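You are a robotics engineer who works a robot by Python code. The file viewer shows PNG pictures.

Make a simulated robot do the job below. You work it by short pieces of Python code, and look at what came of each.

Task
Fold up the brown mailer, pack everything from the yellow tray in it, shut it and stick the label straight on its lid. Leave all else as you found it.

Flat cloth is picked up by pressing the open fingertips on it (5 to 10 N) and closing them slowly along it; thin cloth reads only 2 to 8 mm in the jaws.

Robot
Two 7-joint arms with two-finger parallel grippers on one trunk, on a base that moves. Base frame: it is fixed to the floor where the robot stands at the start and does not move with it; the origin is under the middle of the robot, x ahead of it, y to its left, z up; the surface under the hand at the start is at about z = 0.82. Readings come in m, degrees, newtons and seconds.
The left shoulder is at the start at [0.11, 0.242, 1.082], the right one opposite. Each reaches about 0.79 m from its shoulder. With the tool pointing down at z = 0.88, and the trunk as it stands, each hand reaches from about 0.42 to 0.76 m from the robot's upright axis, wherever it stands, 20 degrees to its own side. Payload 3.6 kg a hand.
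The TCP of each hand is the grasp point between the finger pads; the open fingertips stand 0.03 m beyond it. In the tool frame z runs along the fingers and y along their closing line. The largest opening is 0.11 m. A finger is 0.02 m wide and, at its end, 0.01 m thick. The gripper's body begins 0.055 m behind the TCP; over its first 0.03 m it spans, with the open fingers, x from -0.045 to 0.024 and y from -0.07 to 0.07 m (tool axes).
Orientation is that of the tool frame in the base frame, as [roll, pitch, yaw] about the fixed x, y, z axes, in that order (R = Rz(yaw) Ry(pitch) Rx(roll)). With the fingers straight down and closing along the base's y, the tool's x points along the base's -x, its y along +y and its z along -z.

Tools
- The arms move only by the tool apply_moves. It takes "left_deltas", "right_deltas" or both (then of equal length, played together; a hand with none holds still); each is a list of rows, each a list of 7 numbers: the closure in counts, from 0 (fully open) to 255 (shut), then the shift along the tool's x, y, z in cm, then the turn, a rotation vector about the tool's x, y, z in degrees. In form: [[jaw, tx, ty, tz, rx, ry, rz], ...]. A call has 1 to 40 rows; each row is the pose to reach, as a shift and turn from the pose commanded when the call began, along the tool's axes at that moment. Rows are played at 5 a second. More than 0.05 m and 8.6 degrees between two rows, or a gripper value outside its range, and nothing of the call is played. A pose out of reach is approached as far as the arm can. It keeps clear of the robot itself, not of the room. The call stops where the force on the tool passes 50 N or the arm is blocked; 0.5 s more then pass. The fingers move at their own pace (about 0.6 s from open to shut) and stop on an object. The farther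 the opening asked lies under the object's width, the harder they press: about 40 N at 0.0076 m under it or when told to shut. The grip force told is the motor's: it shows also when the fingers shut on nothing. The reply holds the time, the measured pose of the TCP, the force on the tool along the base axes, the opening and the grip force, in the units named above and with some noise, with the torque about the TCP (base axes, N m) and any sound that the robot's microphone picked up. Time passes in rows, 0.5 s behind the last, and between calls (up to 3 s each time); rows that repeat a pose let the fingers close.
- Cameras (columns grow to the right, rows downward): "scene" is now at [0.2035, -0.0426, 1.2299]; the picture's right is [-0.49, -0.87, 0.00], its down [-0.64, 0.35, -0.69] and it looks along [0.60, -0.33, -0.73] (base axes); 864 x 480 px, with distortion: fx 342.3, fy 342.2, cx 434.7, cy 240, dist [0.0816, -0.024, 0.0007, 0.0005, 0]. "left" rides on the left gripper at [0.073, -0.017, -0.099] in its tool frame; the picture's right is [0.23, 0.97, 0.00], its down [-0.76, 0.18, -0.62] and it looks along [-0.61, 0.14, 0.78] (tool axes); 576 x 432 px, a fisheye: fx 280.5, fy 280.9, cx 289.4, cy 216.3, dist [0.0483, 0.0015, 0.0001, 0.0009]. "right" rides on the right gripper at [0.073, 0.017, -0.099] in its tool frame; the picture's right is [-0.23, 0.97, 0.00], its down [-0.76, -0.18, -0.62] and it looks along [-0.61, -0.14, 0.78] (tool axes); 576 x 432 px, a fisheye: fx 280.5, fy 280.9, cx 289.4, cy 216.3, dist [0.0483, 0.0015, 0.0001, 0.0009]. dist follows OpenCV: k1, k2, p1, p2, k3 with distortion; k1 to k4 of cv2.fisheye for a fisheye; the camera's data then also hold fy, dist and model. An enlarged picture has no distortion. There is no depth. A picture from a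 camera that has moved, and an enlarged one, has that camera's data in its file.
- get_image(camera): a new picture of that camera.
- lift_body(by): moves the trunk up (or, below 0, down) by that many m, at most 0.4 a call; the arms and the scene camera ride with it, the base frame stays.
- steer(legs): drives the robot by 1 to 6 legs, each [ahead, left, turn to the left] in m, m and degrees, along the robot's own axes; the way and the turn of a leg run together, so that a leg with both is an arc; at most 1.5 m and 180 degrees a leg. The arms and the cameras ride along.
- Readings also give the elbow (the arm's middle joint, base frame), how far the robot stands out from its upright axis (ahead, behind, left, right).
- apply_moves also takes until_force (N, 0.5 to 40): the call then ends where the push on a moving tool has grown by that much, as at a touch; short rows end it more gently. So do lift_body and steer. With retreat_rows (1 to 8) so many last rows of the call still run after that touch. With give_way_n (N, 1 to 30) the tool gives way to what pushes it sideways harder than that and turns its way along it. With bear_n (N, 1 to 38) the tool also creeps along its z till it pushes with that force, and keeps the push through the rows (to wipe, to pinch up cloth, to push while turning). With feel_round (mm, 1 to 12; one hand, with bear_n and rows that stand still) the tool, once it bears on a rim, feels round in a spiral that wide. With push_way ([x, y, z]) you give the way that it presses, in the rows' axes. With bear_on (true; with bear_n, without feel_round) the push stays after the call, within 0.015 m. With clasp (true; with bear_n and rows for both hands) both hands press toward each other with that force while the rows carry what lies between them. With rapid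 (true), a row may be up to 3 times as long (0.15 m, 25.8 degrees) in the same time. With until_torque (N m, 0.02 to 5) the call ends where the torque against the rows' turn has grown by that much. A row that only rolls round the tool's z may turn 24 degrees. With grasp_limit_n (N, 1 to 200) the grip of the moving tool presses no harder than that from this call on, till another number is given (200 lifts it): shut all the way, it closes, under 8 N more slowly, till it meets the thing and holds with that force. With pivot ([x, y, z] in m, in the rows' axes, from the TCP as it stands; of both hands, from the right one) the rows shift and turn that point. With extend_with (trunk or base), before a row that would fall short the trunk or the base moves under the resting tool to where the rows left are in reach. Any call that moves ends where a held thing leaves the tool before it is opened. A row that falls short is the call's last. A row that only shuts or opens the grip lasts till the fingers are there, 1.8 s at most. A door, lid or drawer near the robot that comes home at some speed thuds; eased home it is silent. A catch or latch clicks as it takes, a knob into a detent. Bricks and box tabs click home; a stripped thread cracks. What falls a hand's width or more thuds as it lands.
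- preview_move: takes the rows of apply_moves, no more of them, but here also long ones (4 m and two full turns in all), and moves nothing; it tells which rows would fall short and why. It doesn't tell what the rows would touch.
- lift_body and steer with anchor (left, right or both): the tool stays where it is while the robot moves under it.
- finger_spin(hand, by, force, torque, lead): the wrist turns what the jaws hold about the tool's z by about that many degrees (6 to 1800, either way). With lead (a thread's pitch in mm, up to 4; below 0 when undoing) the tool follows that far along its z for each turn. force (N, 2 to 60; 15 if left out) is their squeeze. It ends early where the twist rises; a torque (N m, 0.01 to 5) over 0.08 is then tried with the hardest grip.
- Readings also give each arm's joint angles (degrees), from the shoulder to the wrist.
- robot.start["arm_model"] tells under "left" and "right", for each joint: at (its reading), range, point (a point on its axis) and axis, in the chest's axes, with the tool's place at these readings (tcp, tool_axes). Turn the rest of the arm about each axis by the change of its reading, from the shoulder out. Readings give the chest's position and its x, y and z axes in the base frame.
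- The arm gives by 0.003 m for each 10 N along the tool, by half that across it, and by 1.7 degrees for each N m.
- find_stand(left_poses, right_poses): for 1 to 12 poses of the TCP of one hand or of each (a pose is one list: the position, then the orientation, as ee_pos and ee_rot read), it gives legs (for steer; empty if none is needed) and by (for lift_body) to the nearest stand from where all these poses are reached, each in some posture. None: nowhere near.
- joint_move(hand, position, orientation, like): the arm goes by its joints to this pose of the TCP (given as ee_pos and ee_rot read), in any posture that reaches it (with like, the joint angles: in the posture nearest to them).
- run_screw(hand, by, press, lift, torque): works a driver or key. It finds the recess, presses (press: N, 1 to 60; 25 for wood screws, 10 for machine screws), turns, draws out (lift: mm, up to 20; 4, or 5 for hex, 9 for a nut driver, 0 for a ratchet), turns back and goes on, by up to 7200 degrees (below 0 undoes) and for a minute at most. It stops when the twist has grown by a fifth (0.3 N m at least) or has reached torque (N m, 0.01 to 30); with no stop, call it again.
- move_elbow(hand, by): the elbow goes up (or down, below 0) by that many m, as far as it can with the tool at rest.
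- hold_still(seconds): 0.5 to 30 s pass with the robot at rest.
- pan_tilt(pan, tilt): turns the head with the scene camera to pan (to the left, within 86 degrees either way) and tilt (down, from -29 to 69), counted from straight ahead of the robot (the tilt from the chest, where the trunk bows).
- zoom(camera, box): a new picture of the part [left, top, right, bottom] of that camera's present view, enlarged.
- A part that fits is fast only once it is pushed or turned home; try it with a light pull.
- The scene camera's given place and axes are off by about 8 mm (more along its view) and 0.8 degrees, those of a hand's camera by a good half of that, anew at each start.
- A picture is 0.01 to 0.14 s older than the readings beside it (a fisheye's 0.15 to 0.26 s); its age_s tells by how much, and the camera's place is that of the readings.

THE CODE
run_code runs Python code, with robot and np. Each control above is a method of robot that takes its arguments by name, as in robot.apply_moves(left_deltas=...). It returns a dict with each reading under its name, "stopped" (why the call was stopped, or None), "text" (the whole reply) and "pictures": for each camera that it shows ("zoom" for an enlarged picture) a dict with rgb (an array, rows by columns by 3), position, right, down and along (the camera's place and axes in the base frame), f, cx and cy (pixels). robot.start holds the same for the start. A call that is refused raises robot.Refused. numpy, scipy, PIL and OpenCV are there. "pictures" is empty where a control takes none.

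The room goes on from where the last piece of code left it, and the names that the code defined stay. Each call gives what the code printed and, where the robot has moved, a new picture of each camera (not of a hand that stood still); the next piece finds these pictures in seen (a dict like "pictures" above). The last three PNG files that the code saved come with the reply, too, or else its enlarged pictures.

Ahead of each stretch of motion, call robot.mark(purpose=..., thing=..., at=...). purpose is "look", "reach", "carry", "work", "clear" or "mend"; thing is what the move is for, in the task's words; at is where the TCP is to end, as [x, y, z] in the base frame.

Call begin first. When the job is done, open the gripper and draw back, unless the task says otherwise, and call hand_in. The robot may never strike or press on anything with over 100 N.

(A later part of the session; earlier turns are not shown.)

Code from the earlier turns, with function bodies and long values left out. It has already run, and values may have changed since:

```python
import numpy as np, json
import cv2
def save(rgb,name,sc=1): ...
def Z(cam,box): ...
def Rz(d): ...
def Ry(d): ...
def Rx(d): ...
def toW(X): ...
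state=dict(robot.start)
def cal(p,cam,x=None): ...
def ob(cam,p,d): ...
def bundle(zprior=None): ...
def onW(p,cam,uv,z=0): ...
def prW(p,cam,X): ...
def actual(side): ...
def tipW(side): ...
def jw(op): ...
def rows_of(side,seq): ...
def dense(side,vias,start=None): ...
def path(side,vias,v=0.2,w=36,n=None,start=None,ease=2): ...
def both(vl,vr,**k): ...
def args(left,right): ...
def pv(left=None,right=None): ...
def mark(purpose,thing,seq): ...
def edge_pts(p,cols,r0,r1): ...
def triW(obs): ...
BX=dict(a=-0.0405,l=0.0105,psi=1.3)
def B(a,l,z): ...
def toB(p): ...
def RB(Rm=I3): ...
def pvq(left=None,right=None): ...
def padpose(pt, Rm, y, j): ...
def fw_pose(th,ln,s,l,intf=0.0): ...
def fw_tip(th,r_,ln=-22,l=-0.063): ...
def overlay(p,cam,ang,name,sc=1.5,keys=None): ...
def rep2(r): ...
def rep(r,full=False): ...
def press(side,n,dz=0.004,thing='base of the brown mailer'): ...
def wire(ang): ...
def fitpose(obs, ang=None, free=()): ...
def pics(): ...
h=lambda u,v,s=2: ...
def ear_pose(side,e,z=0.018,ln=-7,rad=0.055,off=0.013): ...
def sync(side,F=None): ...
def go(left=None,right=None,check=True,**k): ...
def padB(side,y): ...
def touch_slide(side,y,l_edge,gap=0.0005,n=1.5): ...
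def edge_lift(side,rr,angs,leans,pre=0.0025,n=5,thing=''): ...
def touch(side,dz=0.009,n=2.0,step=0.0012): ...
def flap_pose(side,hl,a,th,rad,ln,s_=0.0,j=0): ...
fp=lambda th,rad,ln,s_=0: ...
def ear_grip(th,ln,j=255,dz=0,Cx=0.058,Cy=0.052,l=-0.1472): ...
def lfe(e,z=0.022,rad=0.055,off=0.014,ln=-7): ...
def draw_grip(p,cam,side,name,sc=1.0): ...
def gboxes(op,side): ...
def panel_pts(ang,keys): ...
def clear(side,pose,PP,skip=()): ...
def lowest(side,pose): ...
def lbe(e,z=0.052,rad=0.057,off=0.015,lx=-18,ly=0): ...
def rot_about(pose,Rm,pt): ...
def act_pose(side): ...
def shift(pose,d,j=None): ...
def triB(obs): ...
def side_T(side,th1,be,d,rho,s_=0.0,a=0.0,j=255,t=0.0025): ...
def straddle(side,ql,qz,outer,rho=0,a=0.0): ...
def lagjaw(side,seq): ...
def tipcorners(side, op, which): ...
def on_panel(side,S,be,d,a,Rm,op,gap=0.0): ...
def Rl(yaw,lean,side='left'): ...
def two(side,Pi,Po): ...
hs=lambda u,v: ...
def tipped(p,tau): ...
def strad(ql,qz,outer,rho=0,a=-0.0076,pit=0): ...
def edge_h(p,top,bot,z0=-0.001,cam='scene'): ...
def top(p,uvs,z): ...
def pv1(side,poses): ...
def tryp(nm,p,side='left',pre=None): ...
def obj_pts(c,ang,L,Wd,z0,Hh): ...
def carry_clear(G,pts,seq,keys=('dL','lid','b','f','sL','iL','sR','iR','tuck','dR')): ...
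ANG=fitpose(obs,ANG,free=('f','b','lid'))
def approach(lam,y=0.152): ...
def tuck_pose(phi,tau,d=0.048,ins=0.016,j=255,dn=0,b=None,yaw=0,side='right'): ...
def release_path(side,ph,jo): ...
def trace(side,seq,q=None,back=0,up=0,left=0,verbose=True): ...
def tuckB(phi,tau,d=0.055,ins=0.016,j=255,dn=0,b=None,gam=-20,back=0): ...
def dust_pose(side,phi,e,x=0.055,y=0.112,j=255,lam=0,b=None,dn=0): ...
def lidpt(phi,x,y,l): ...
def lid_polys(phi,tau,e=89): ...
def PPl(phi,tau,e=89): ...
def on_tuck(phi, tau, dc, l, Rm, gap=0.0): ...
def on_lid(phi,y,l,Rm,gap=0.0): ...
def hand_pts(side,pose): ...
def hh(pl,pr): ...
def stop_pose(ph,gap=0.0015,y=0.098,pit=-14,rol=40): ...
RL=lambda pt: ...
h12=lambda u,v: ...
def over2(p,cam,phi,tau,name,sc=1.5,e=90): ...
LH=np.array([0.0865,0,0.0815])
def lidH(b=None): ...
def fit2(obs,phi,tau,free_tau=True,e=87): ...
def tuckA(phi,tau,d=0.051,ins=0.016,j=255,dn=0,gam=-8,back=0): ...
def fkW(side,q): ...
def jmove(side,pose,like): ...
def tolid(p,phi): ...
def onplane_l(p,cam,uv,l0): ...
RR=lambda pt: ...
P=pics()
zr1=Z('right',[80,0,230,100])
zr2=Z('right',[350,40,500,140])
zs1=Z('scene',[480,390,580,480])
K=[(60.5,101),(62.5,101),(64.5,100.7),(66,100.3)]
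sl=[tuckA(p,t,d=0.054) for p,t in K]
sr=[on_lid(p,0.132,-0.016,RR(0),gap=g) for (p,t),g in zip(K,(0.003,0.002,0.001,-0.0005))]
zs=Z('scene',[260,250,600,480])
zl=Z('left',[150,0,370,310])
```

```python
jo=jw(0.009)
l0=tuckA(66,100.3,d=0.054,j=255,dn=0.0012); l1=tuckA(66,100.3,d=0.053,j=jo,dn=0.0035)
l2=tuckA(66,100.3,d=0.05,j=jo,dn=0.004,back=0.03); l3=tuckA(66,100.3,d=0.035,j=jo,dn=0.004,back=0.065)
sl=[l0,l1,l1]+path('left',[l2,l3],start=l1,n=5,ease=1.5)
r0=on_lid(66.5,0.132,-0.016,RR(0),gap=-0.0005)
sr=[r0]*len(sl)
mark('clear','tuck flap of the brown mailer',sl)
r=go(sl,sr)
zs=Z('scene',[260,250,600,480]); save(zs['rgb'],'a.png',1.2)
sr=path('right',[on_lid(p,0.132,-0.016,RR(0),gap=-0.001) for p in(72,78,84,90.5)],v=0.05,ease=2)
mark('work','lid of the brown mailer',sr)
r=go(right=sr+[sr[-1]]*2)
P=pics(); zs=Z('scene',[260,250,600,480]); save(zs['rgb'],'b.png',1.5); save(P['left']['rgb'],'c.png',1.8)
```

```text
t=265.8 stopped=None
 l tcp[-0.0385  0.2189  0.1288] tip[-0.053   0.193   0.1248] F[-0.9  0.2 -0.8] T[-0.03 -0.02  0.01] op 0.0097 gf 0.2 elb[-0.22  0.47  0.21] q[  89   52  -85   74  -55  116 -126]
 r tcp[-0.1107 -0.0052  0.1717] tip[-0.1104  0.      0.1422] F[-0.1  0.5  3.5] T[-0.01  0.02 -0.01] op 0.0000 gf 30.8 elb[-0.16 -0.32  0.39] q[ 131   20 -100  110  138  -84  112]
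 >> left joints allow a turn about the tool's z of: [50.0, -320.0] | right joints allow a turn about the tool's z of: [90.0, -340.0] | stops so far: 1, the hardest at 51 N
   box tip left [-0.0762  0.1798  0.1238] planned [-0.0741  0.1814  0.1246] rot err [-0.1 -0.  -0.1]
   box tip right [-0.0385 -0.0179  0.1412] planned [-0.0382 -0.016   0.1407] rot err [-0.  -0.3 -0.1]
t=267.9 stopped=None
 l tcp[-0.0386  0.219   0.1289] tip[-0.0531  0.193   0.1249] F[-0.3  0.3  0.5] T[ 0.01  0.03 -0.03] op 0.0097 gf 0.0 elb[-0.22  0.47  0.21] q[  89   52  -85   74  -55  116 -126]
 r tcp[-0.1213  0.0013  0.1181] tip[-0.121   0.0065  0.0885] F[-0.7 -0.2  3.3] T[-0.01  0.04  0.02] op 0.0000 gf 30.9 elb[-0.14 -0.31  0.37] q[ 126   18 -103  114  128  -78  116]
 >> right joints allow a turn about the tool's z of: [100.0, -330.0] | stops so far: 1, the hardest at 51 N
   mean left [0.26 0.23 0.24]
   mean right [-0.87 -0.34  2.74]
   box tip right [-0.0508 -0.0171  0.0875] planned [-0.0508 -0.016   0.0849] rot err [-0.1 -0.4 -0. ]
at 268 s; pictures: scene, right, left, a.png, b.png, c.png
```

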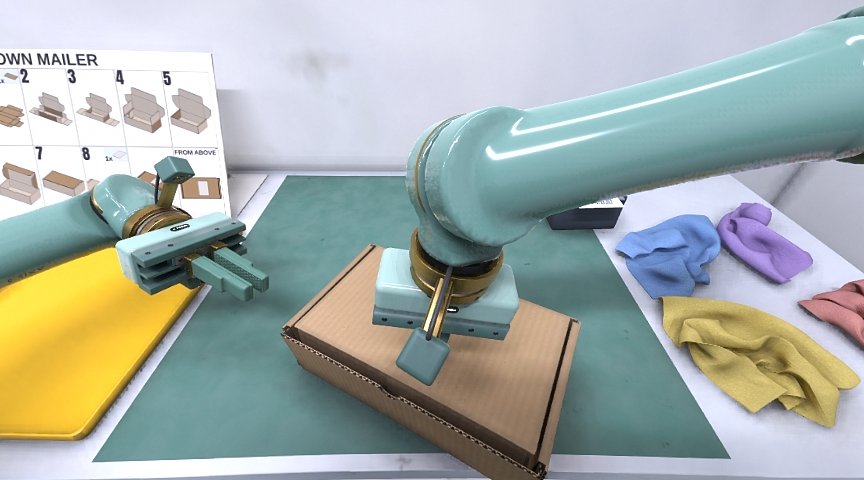

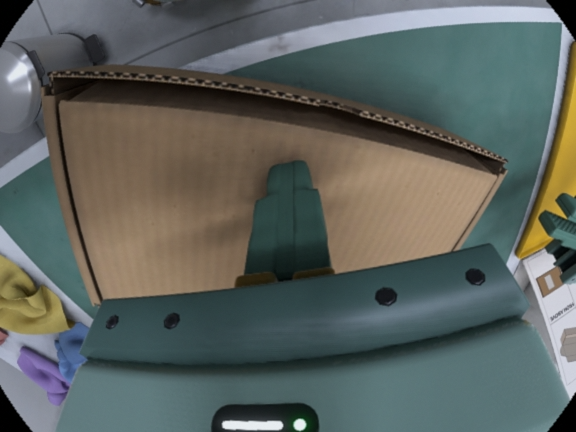

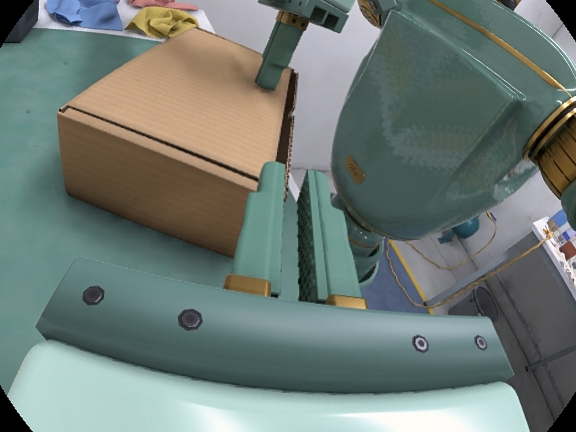

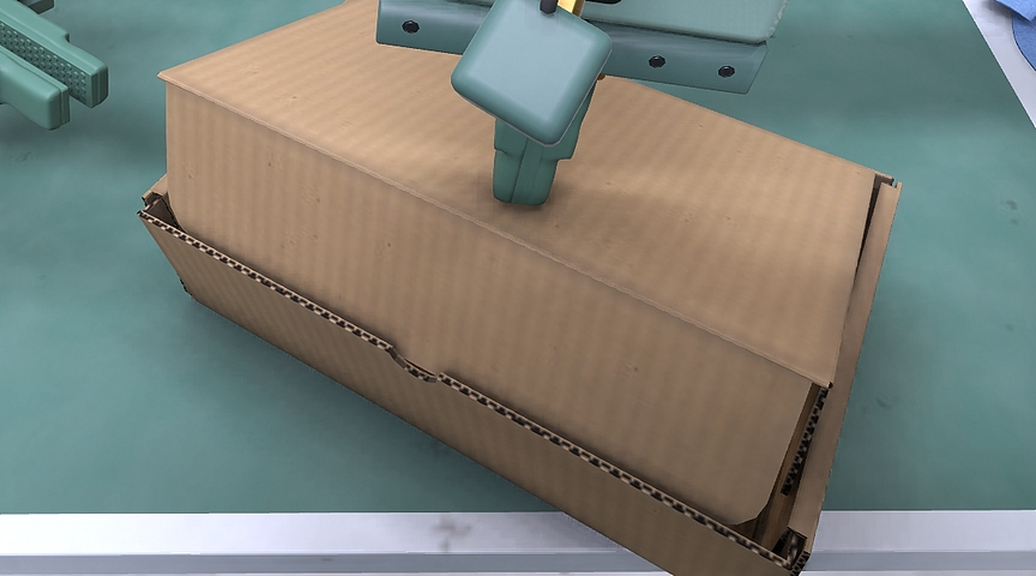

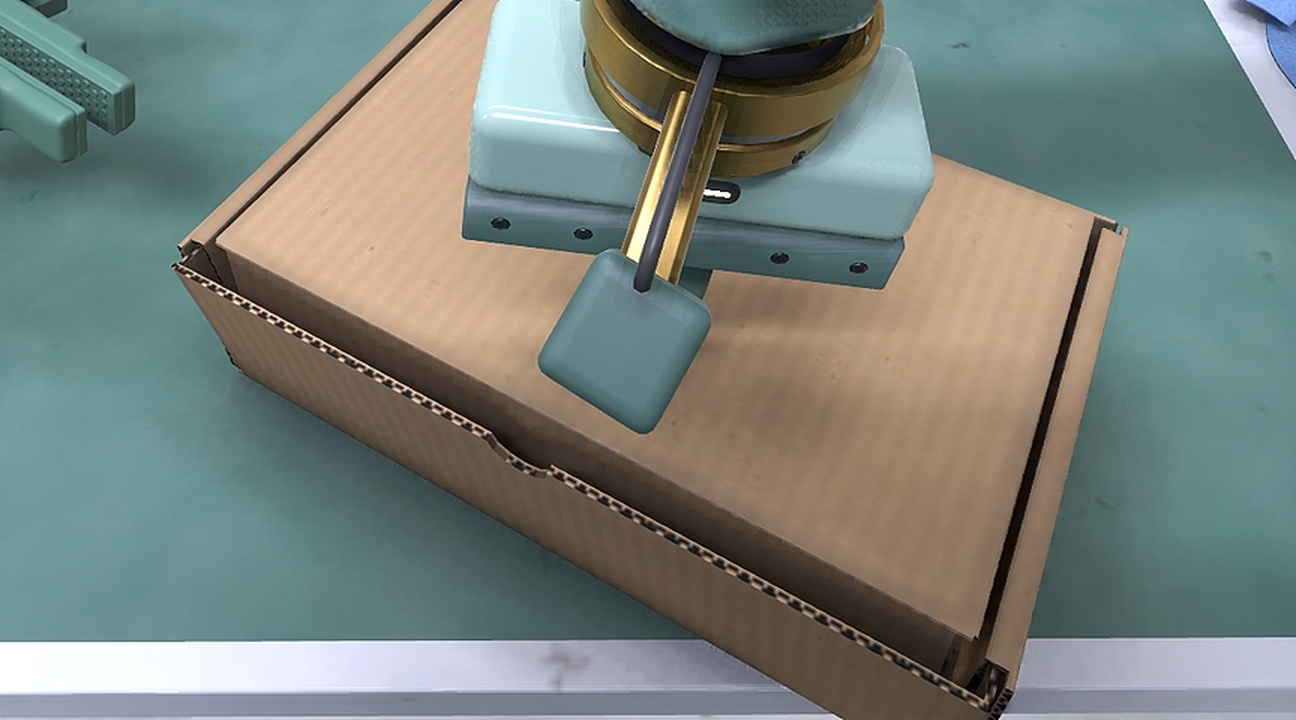

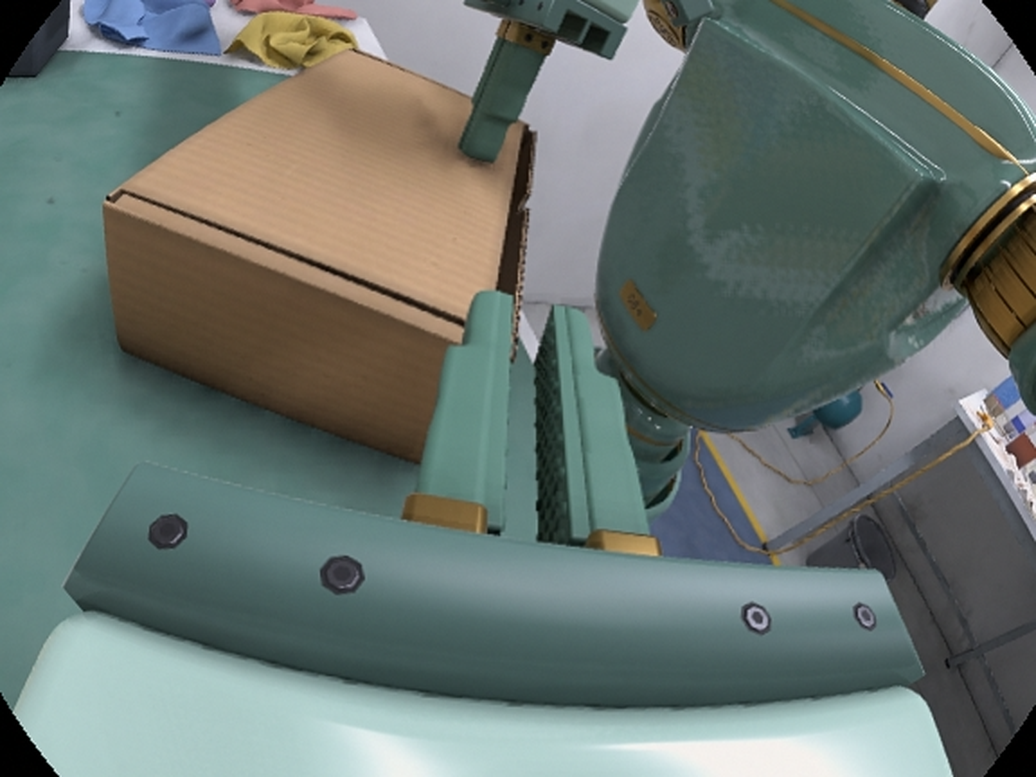

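```python
import inspect
P=pics()
save(P['scene']['rgb'],'s.png',1.5);save(P['left']['rgb'],'l.png',1.5);save(P['right']['rgb'],'r.png',1.5)
```

```text
at 268 s; pictures: s.png, l.png, r.png
```

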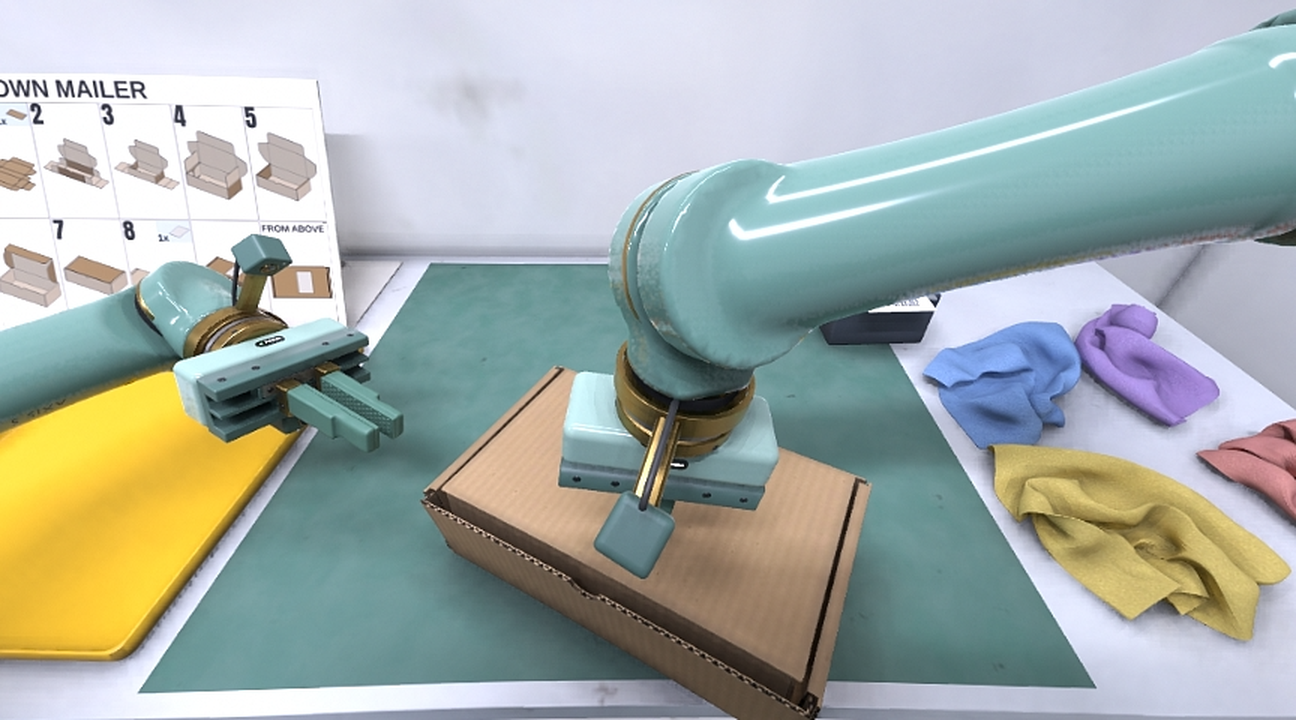

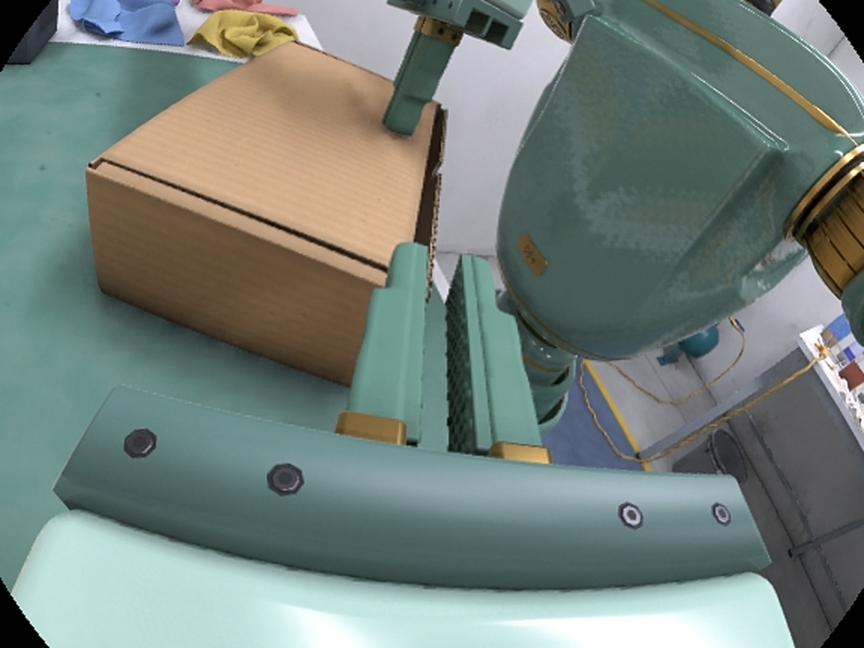

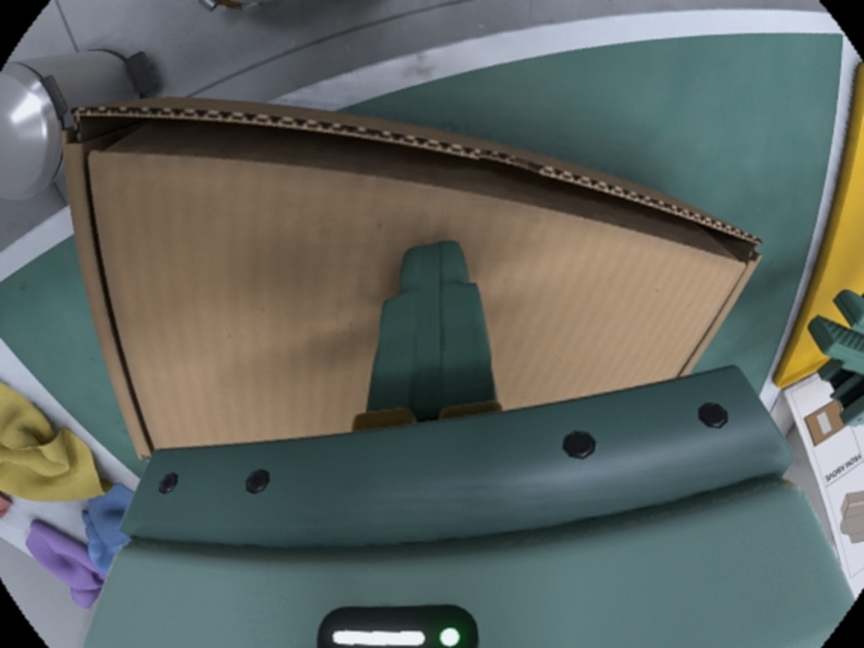

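```python
zl0=Z('left',(180,10,340,220)); save(zl0['rgb'],'a.png',1.3)
zs0=Z('scene',(270,230,430,400)); save(zs0['rgb'],'b.png',1.3)
zs1=Z('scene',(470,300,620,480)); save(zs1['rgb'],'c.png',1.3)
print(state['right_wrist_force'], state['left_joint angles'], state['right_joint angles'])
```

```text
[-0.7, 0.0, 3.3] [89.2, 52.0, -85.3, 74.4, -54.7, 116.4, -125.6] [125.8, 17.6, -103.4, 114.1, 127.5, -78.3, 115.6]
at 268 s; pictures: a.png, b.png, c.png
```

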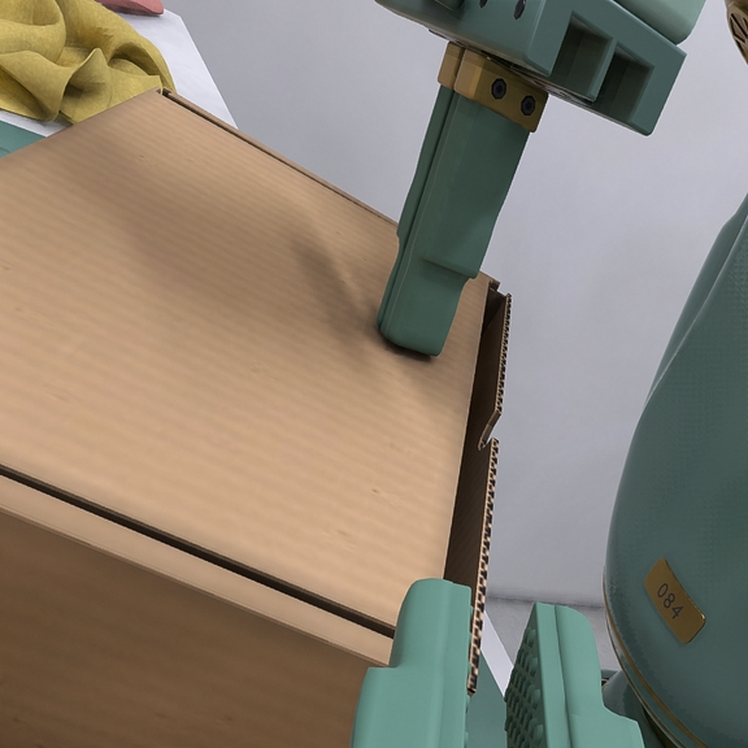

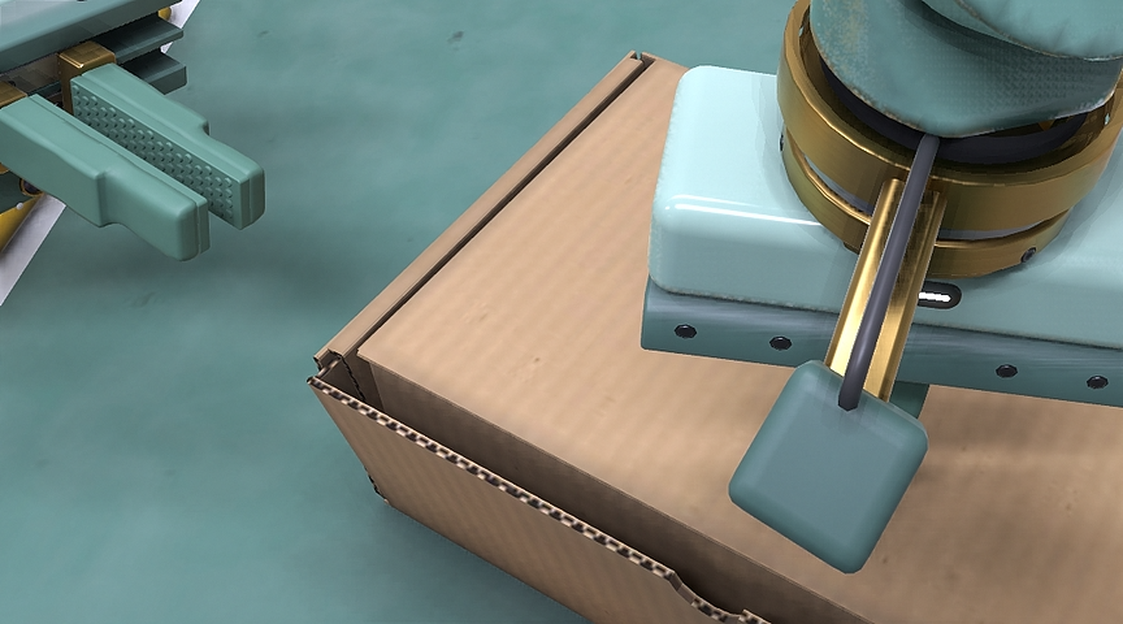

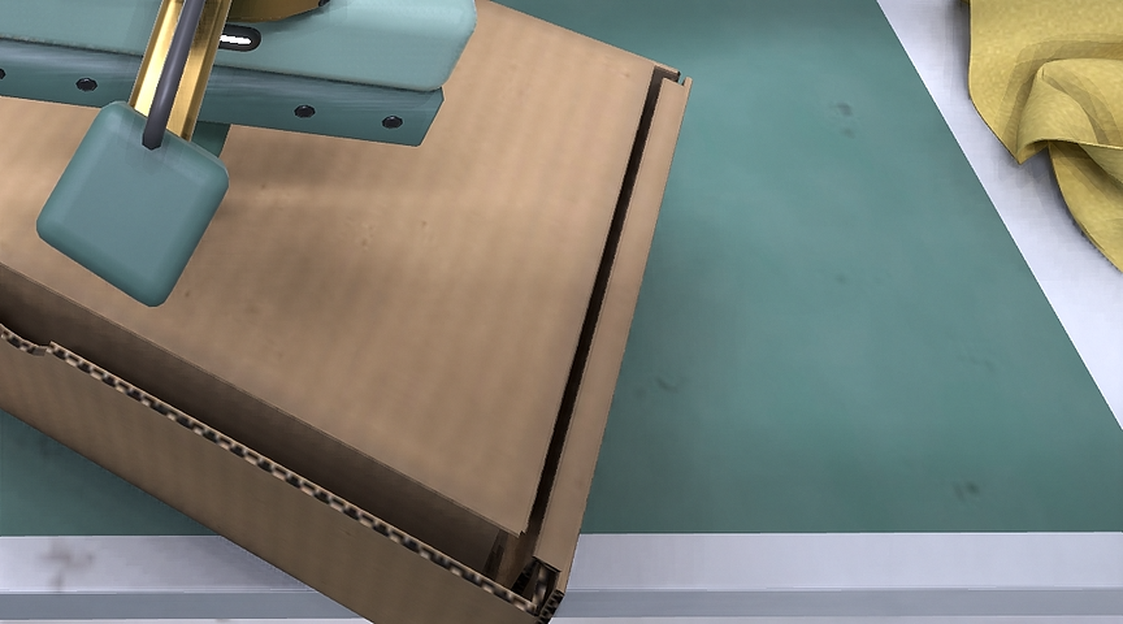

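```python
def wp(a,l,z,yaw,j=0,pitch=0): return (j,np.array([a,l,z]),Rz(yaw)@Ry(pitch))
BX0=dict(BX)
def pushposes(off=-0.025,R=0.24,aend=0.075,z=0.035,pitch=-2,gap=0.0,n=8):
    c=np.array([BX0['a'],BX0['l']]);psi=BX0['psi'];out=[];cs=[]
    for k in range(n+1):
        th=psi*(1-k/n); cc=c+R*np.array([np.sin(np.radians(th))-np.sin(np.radians(psi)), np.cos(np.radians(psi))-np.cos(np.radians(th))])
        cs.append((cc,th))
    cs.append((np.array([aend,cs[-1][0][1]]),0))
    for cc,th in cs:
        p=np.r_[cc,0]+Rz(th)@np.array([-0.096-gap,off,z]); out.append((0,p,Rz(th)@Ry(pitch)))
    return out,cs
ps,cs=pushposes()
for p,c in zip(ps,cs): print(np.round(p[1],3),np.round(c[0],3),round(c[1],1))
p0=shift(ps[0],(-0.008,0,0)); ptop=shift(p0,(0,0,0.07))
t0,R0w=tipW('right')
up=(230,t0+[0,0,0.02],R0w)
seq=path('right',[up,shift(ptop,(0.01,0,0.005),60),shift(ptop,(0,0,-0.02)),p0],v=0.15)
print(len(seq),pvq(right=seq))
seq2=path('right',[up,shift(ptop,(0.01,0,0.005),60),shift(ptop,(0,0,-0.02)),p0]+ps,v=0.15)
print(len(seq2),pvq(right=seq2))
trace('right',seq2[::3]);
```

```text
[-0.165  0.02   0.035] [-0.068 -0.002] -27.4
[-0.153  0.008  0.035] [-0.055 -0.008] -23.9
[-0.14  -0.003  0.035] [-0.042 -0.013] -20.5
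[-0.127 -0.014  0.035] [-0.028 -0.018] -17.1
[-0.114 -0.023  0.035] [-0.014 -0.022] -13.7
[-0.099 -0.032  0.035] [-0.    -0.025] -10.3
[-0.085 -0.04   0.035] [ 0.014 -0.027] -6.8
[-0.069 -0.047  0.035] [ 0.028 -0.028] -3.4
[-0.054 -0.054  0.035] [ 0.042 -0.029] -0.0
[-0.021 -0.054  0.035] [ 0.075 -0.029] 0
10 every row is in reach
16 every row is in reach
[ 126   18 -103  113  129  -79  115] 0.0 0.0 elb [-0.14 -0.31  0.37] wr [-0.12 -0.03  0.31]
[ 135   12 -106  114  135  -79  132] 0.0 0.0 elb [-0.16 -0.28  0.41] wr [-0.15 -0.    0.33]
[ 138    3 -110  115  135  -75  148] 0.0 0.0 elb [-0.16 -0.23  0.43] wr [-0.18  0.03  0.3 ]
[ 130    6 -115  115  125  -73  141] 0.0 0.0 elb [-0.14 -0.25  0.39] wr [-0.15  0.    0.25]
[ 125   17 -114  108  125  -80  112] 0.0 0.0 elb [-0.14 -0.31  0.36] wr [-0.08 -0.04  0.25]
[ 121   17 -112   96  127  -84   98] 0.0 0.0 elb [-0.13 -0.31  0.34] wr [-0.03 -0.05  0.25]
at 268 s; pictures: scene
```

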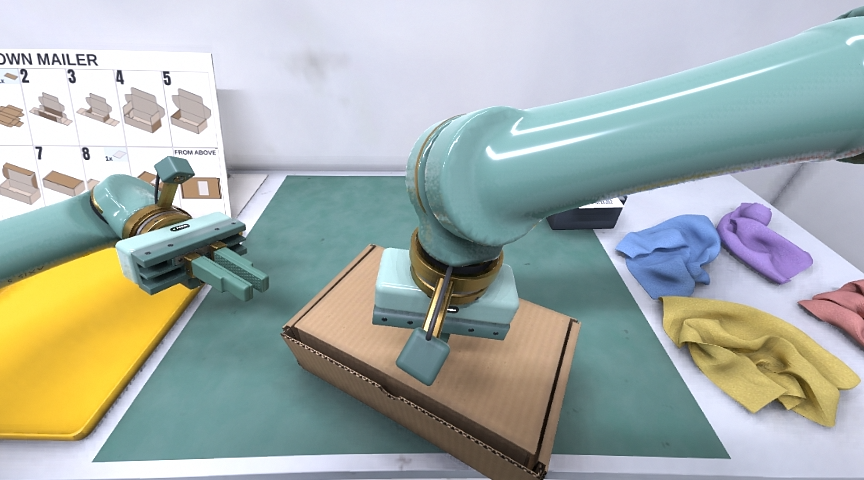

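```python
pA=shift(ptop,(0,0,0.005))
seq=path('right',[up,shift(pA,(0.015,0,0.005),80),pA],v=0.12)
mark('reach','brown mailer',seq)
r=go(right=seq)
zl1=Z('left',(180,10,340,220)); save(zl1['rgb'],'a.png',1.3)
zs1=Z('scene',(270,230,430,400)); save(zs1['rgb'],'b.png',1.3)
```

```text
t=270.0 stopped=None
 l tcp[-0.0386  0.2188  0.1291] tip[-0.0532  0.1929  0.1251] F[ 0.4 -0.8  0.5] T[ 0.02 -0.03  0.05] op 0.0097 gf 0.0 elb[-0.22  0.46  0.2 ] q[  89   52  -85   75  -55  116 -125]
 r tcp[-0.1741  0.0244  0.1402] tip[-0.173   0.024   0.1102] F[-0.3  0.4 -0.4] T[0.   0.02 0.02] op 0.1097 gf 0.1 elb[-0.17 -0.24  0.44] q[ 141    4 -107  115  140  -78  148]
 >> right joints allow a turn about the tool's z of: [50.0, -360.0] | stops so far: 1, the hardest at 51 N
   box tip right [-0.1051 -0.0254  0.1092] planned [-0.104 -0.025  0.109] rot err [ 0.1 -0.3  0.2]
at 270 s; pictures: scene, right, a.png, b.png
```

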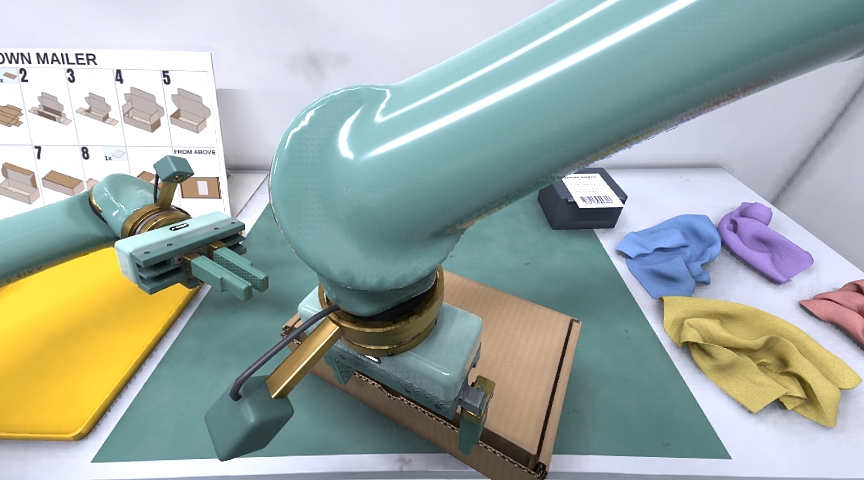

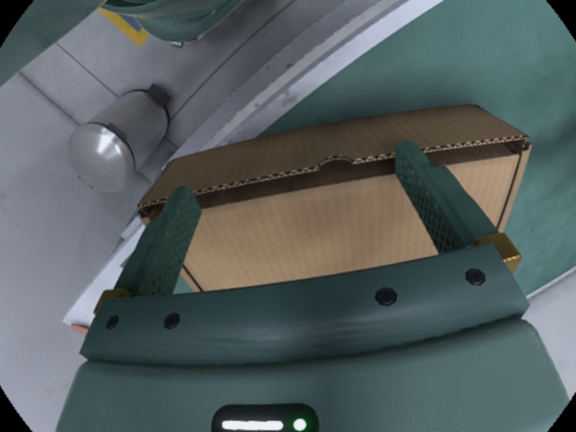

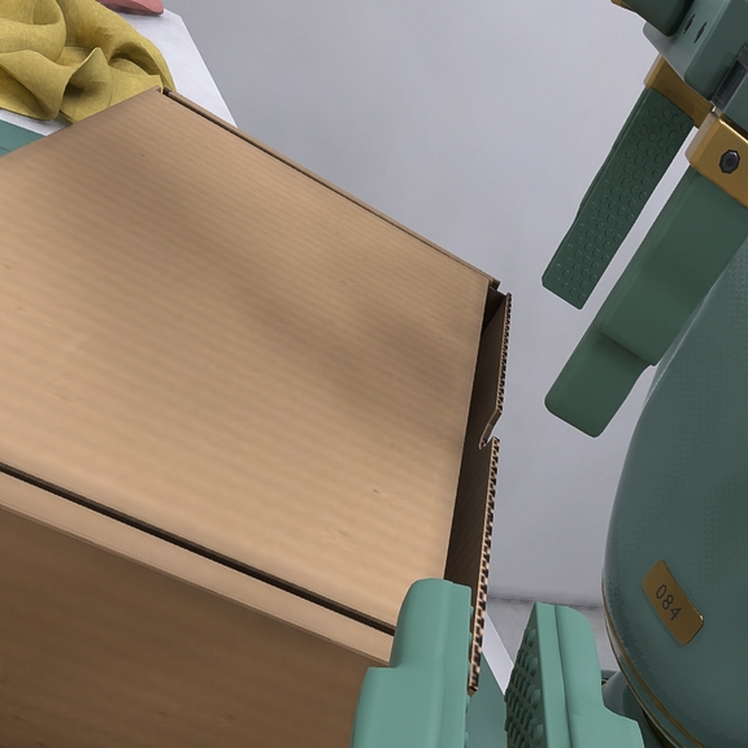

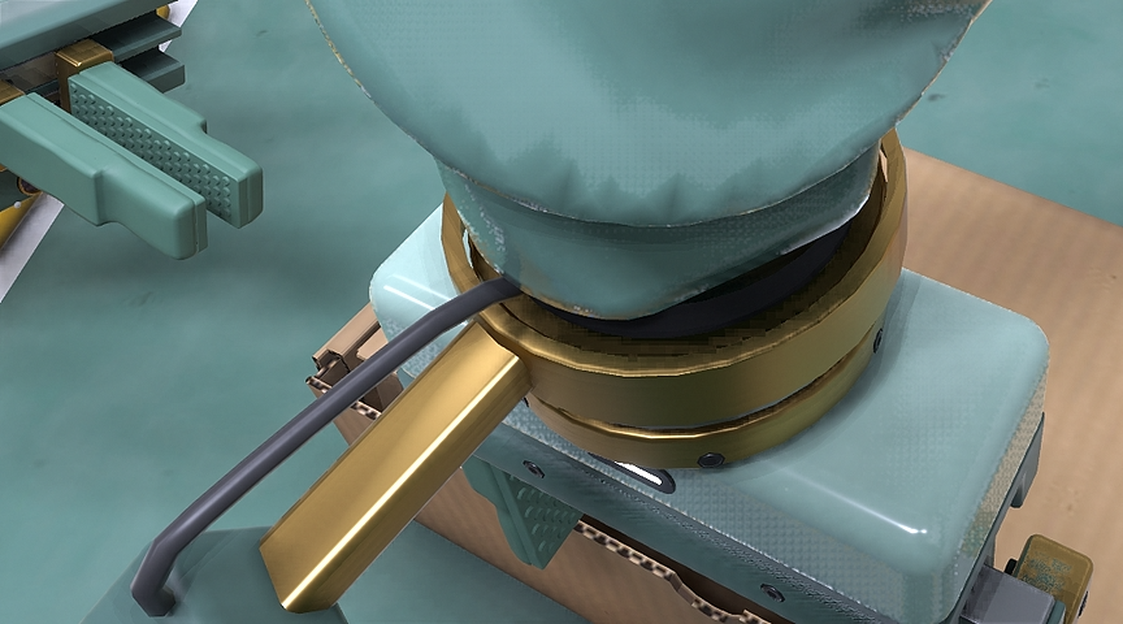

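```python
pr=robot.get_image(camera='right')['pictures']['right']; pl=robot.get_image(camera='left')['pictures']['left']
print(ANG,LH)
over2(pr,'right',90,90,'a.png',2); over2(pl,'left',90,90,'b.png',2)
print(wire(ANG)['f'])
print(clear('right',p0,PPl(90,90)), clear('right',ps[0],PPl(90,90)))
print([hh(act_pose('left'),p) for p in [p0]+ps[:3]])
```

```text
{'f': np.float64(86.64287913001124), 'fL': 90, 'fR': 90, 'bR': 90, 'b': np.float64(87.45101292123175), 'bL': np.float64(86.25855721382476), 'sL': 90, 'iL': 180, 'sR': 90, 'iR': 180, 'lid': np.float64(-2.4827085171273113), 'dR': 0, 'dL': 0} [0.0812 0.     0.0842]
[[-0.083  -0.146   0.    ]
 [-0.083   0.146   0.    ]
 [-0.0878  0.146   0.0824]
 [-0.0878 -0.146   0.0824]]
[(6.8, 'f+', 'f'), (6.8, 'f-', 'f')] [(-1.1, 'f+', 'f'), (-1.1, 'f-', 'f')]
[(133.7, 'f+t', 'R'), (133.4, 'f+t', 'R'), (138.0, 'f-t', 'R'), (141.8, 'f-t', 'R')]
at 270 s; pictures: a.png, b.png
```

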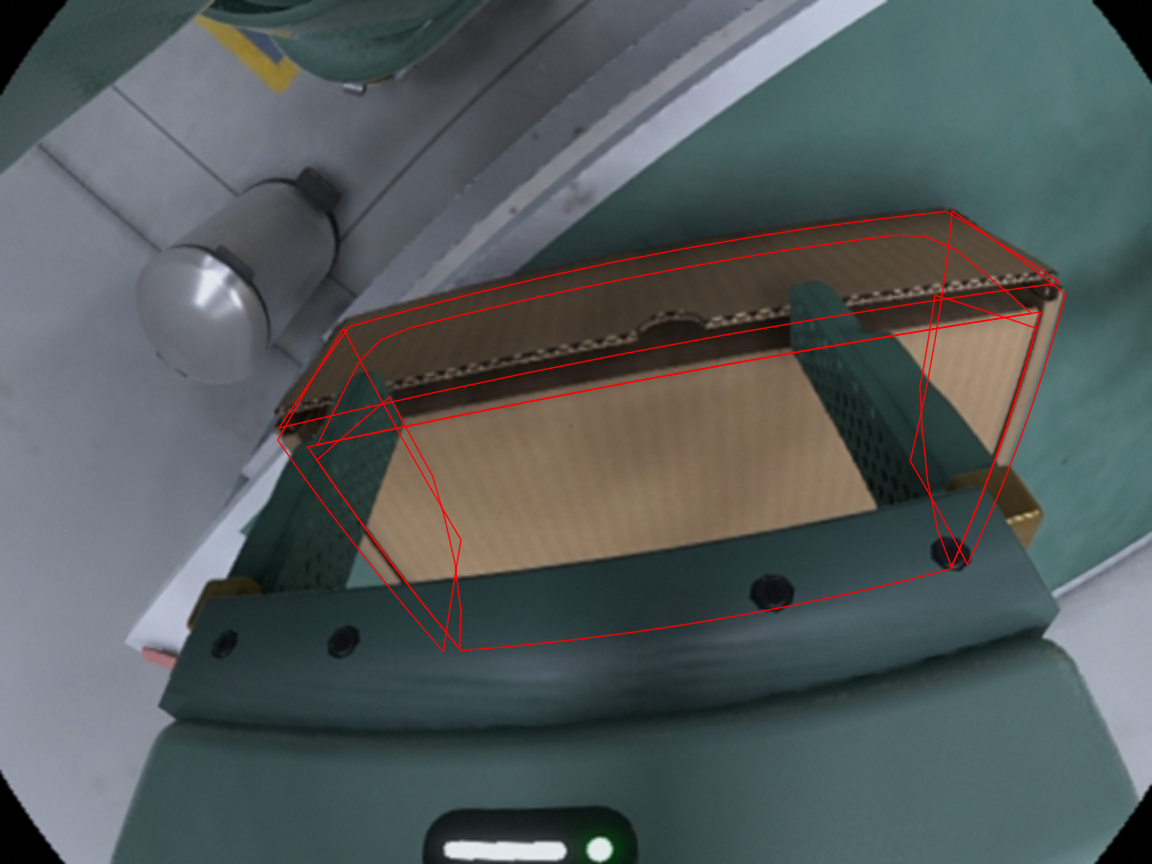

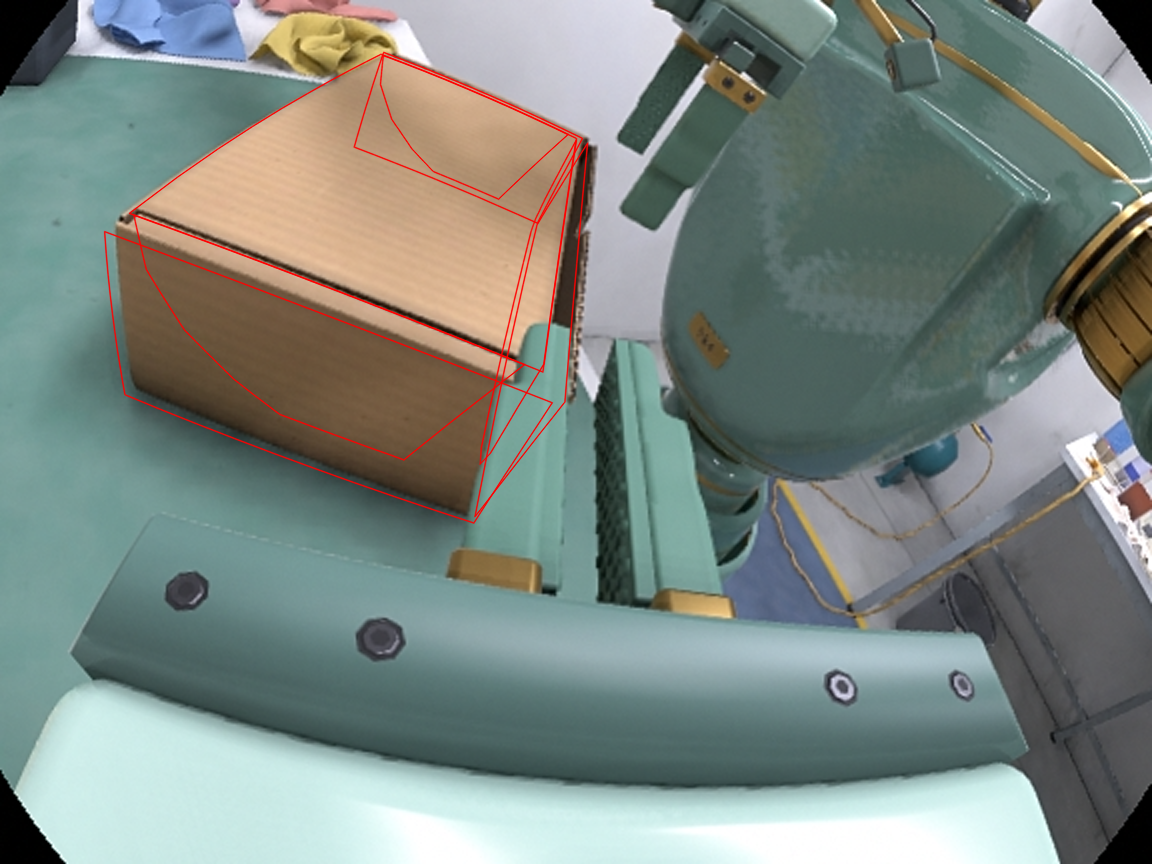

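```python
za=Z('right',(470,90,560,180)); zb=Z('right',(120,150,210,240)); zc=Z('left',(260,50,320,130)); zd=Z('scene',(510,420,570,480)); ze=Z('scene',(270,305,330,365))
def tile(zs,name,sz=560):
    ims=[cv2.resize(np.asarray(z['rgb']).astype(np.uint8),(int(z['rgb'].shape[1]*sz/z['rgb'].shape[0]),sz),interpolation=cv2.INTER_AREA) for z in zs]
    print([z['rgb'].shape for z in zs],[i.shape[1] for i in ims]); save(np.concatenate(ims,1),name)
tile([za,ze],'a.png'); tile([zb,zd,zc],'b.png')
```

```text
[(576, 576, 3), (480, 864, 3)] [560, 1008]
[(576, 576, 3), (480, 864, 3), (576, 576, 3)] [560, 1008, 560]
at 270 s; pictures: a.png
```

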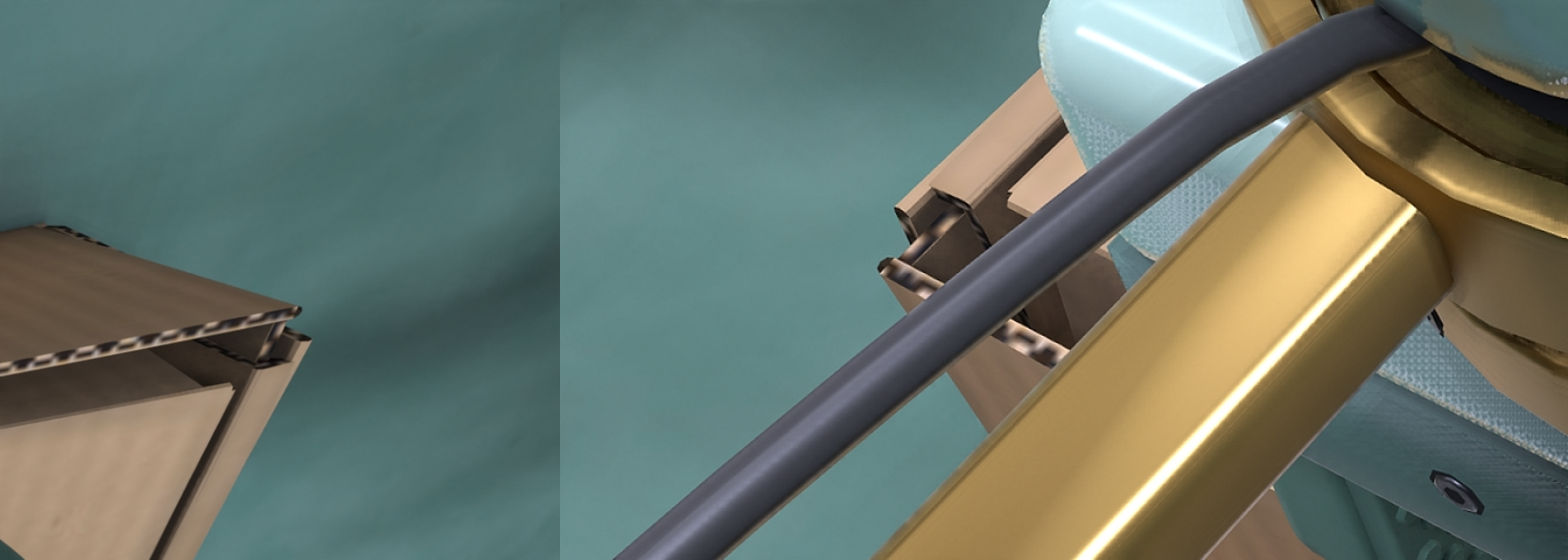

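```python
save(zb['rgb'],'a.png',1.5); save(zd['rgb'],'b.png',1.5); save(zc['rgb'],'c.png',1.5)
k=576/560; k2=480/560
def ua(u,v): return ((u+0.5)*k-0.5,(v+0.5)*k-0.5)
def ue(u,v): return ((u-560+0.5)*k2-0.5,(v+0.5)*k2-0.5)
for nm,a_,e_ in(('front wall top L',(300,310),(883,265)),('side outer top front',(308,338),(897,210)),('lid corner',(234,385),(1010,192))):
    X,e=triW([(za,'right',ua(*a_)),(ze,'scene',ue(*e_))]); print(nm,toB(X),e)
```

```text
front wall top L [-0.0875  0.1505  0.0757] [0.0002 0.0002]
side outer top front [-0.0808  0.1547  0.0761] [0.0001 0.0001]
lid corner [-0.072   0.1451  0.0751] [0.0002 0.0002]
at 270 s; pictures: a.png, b.png, c.png
```

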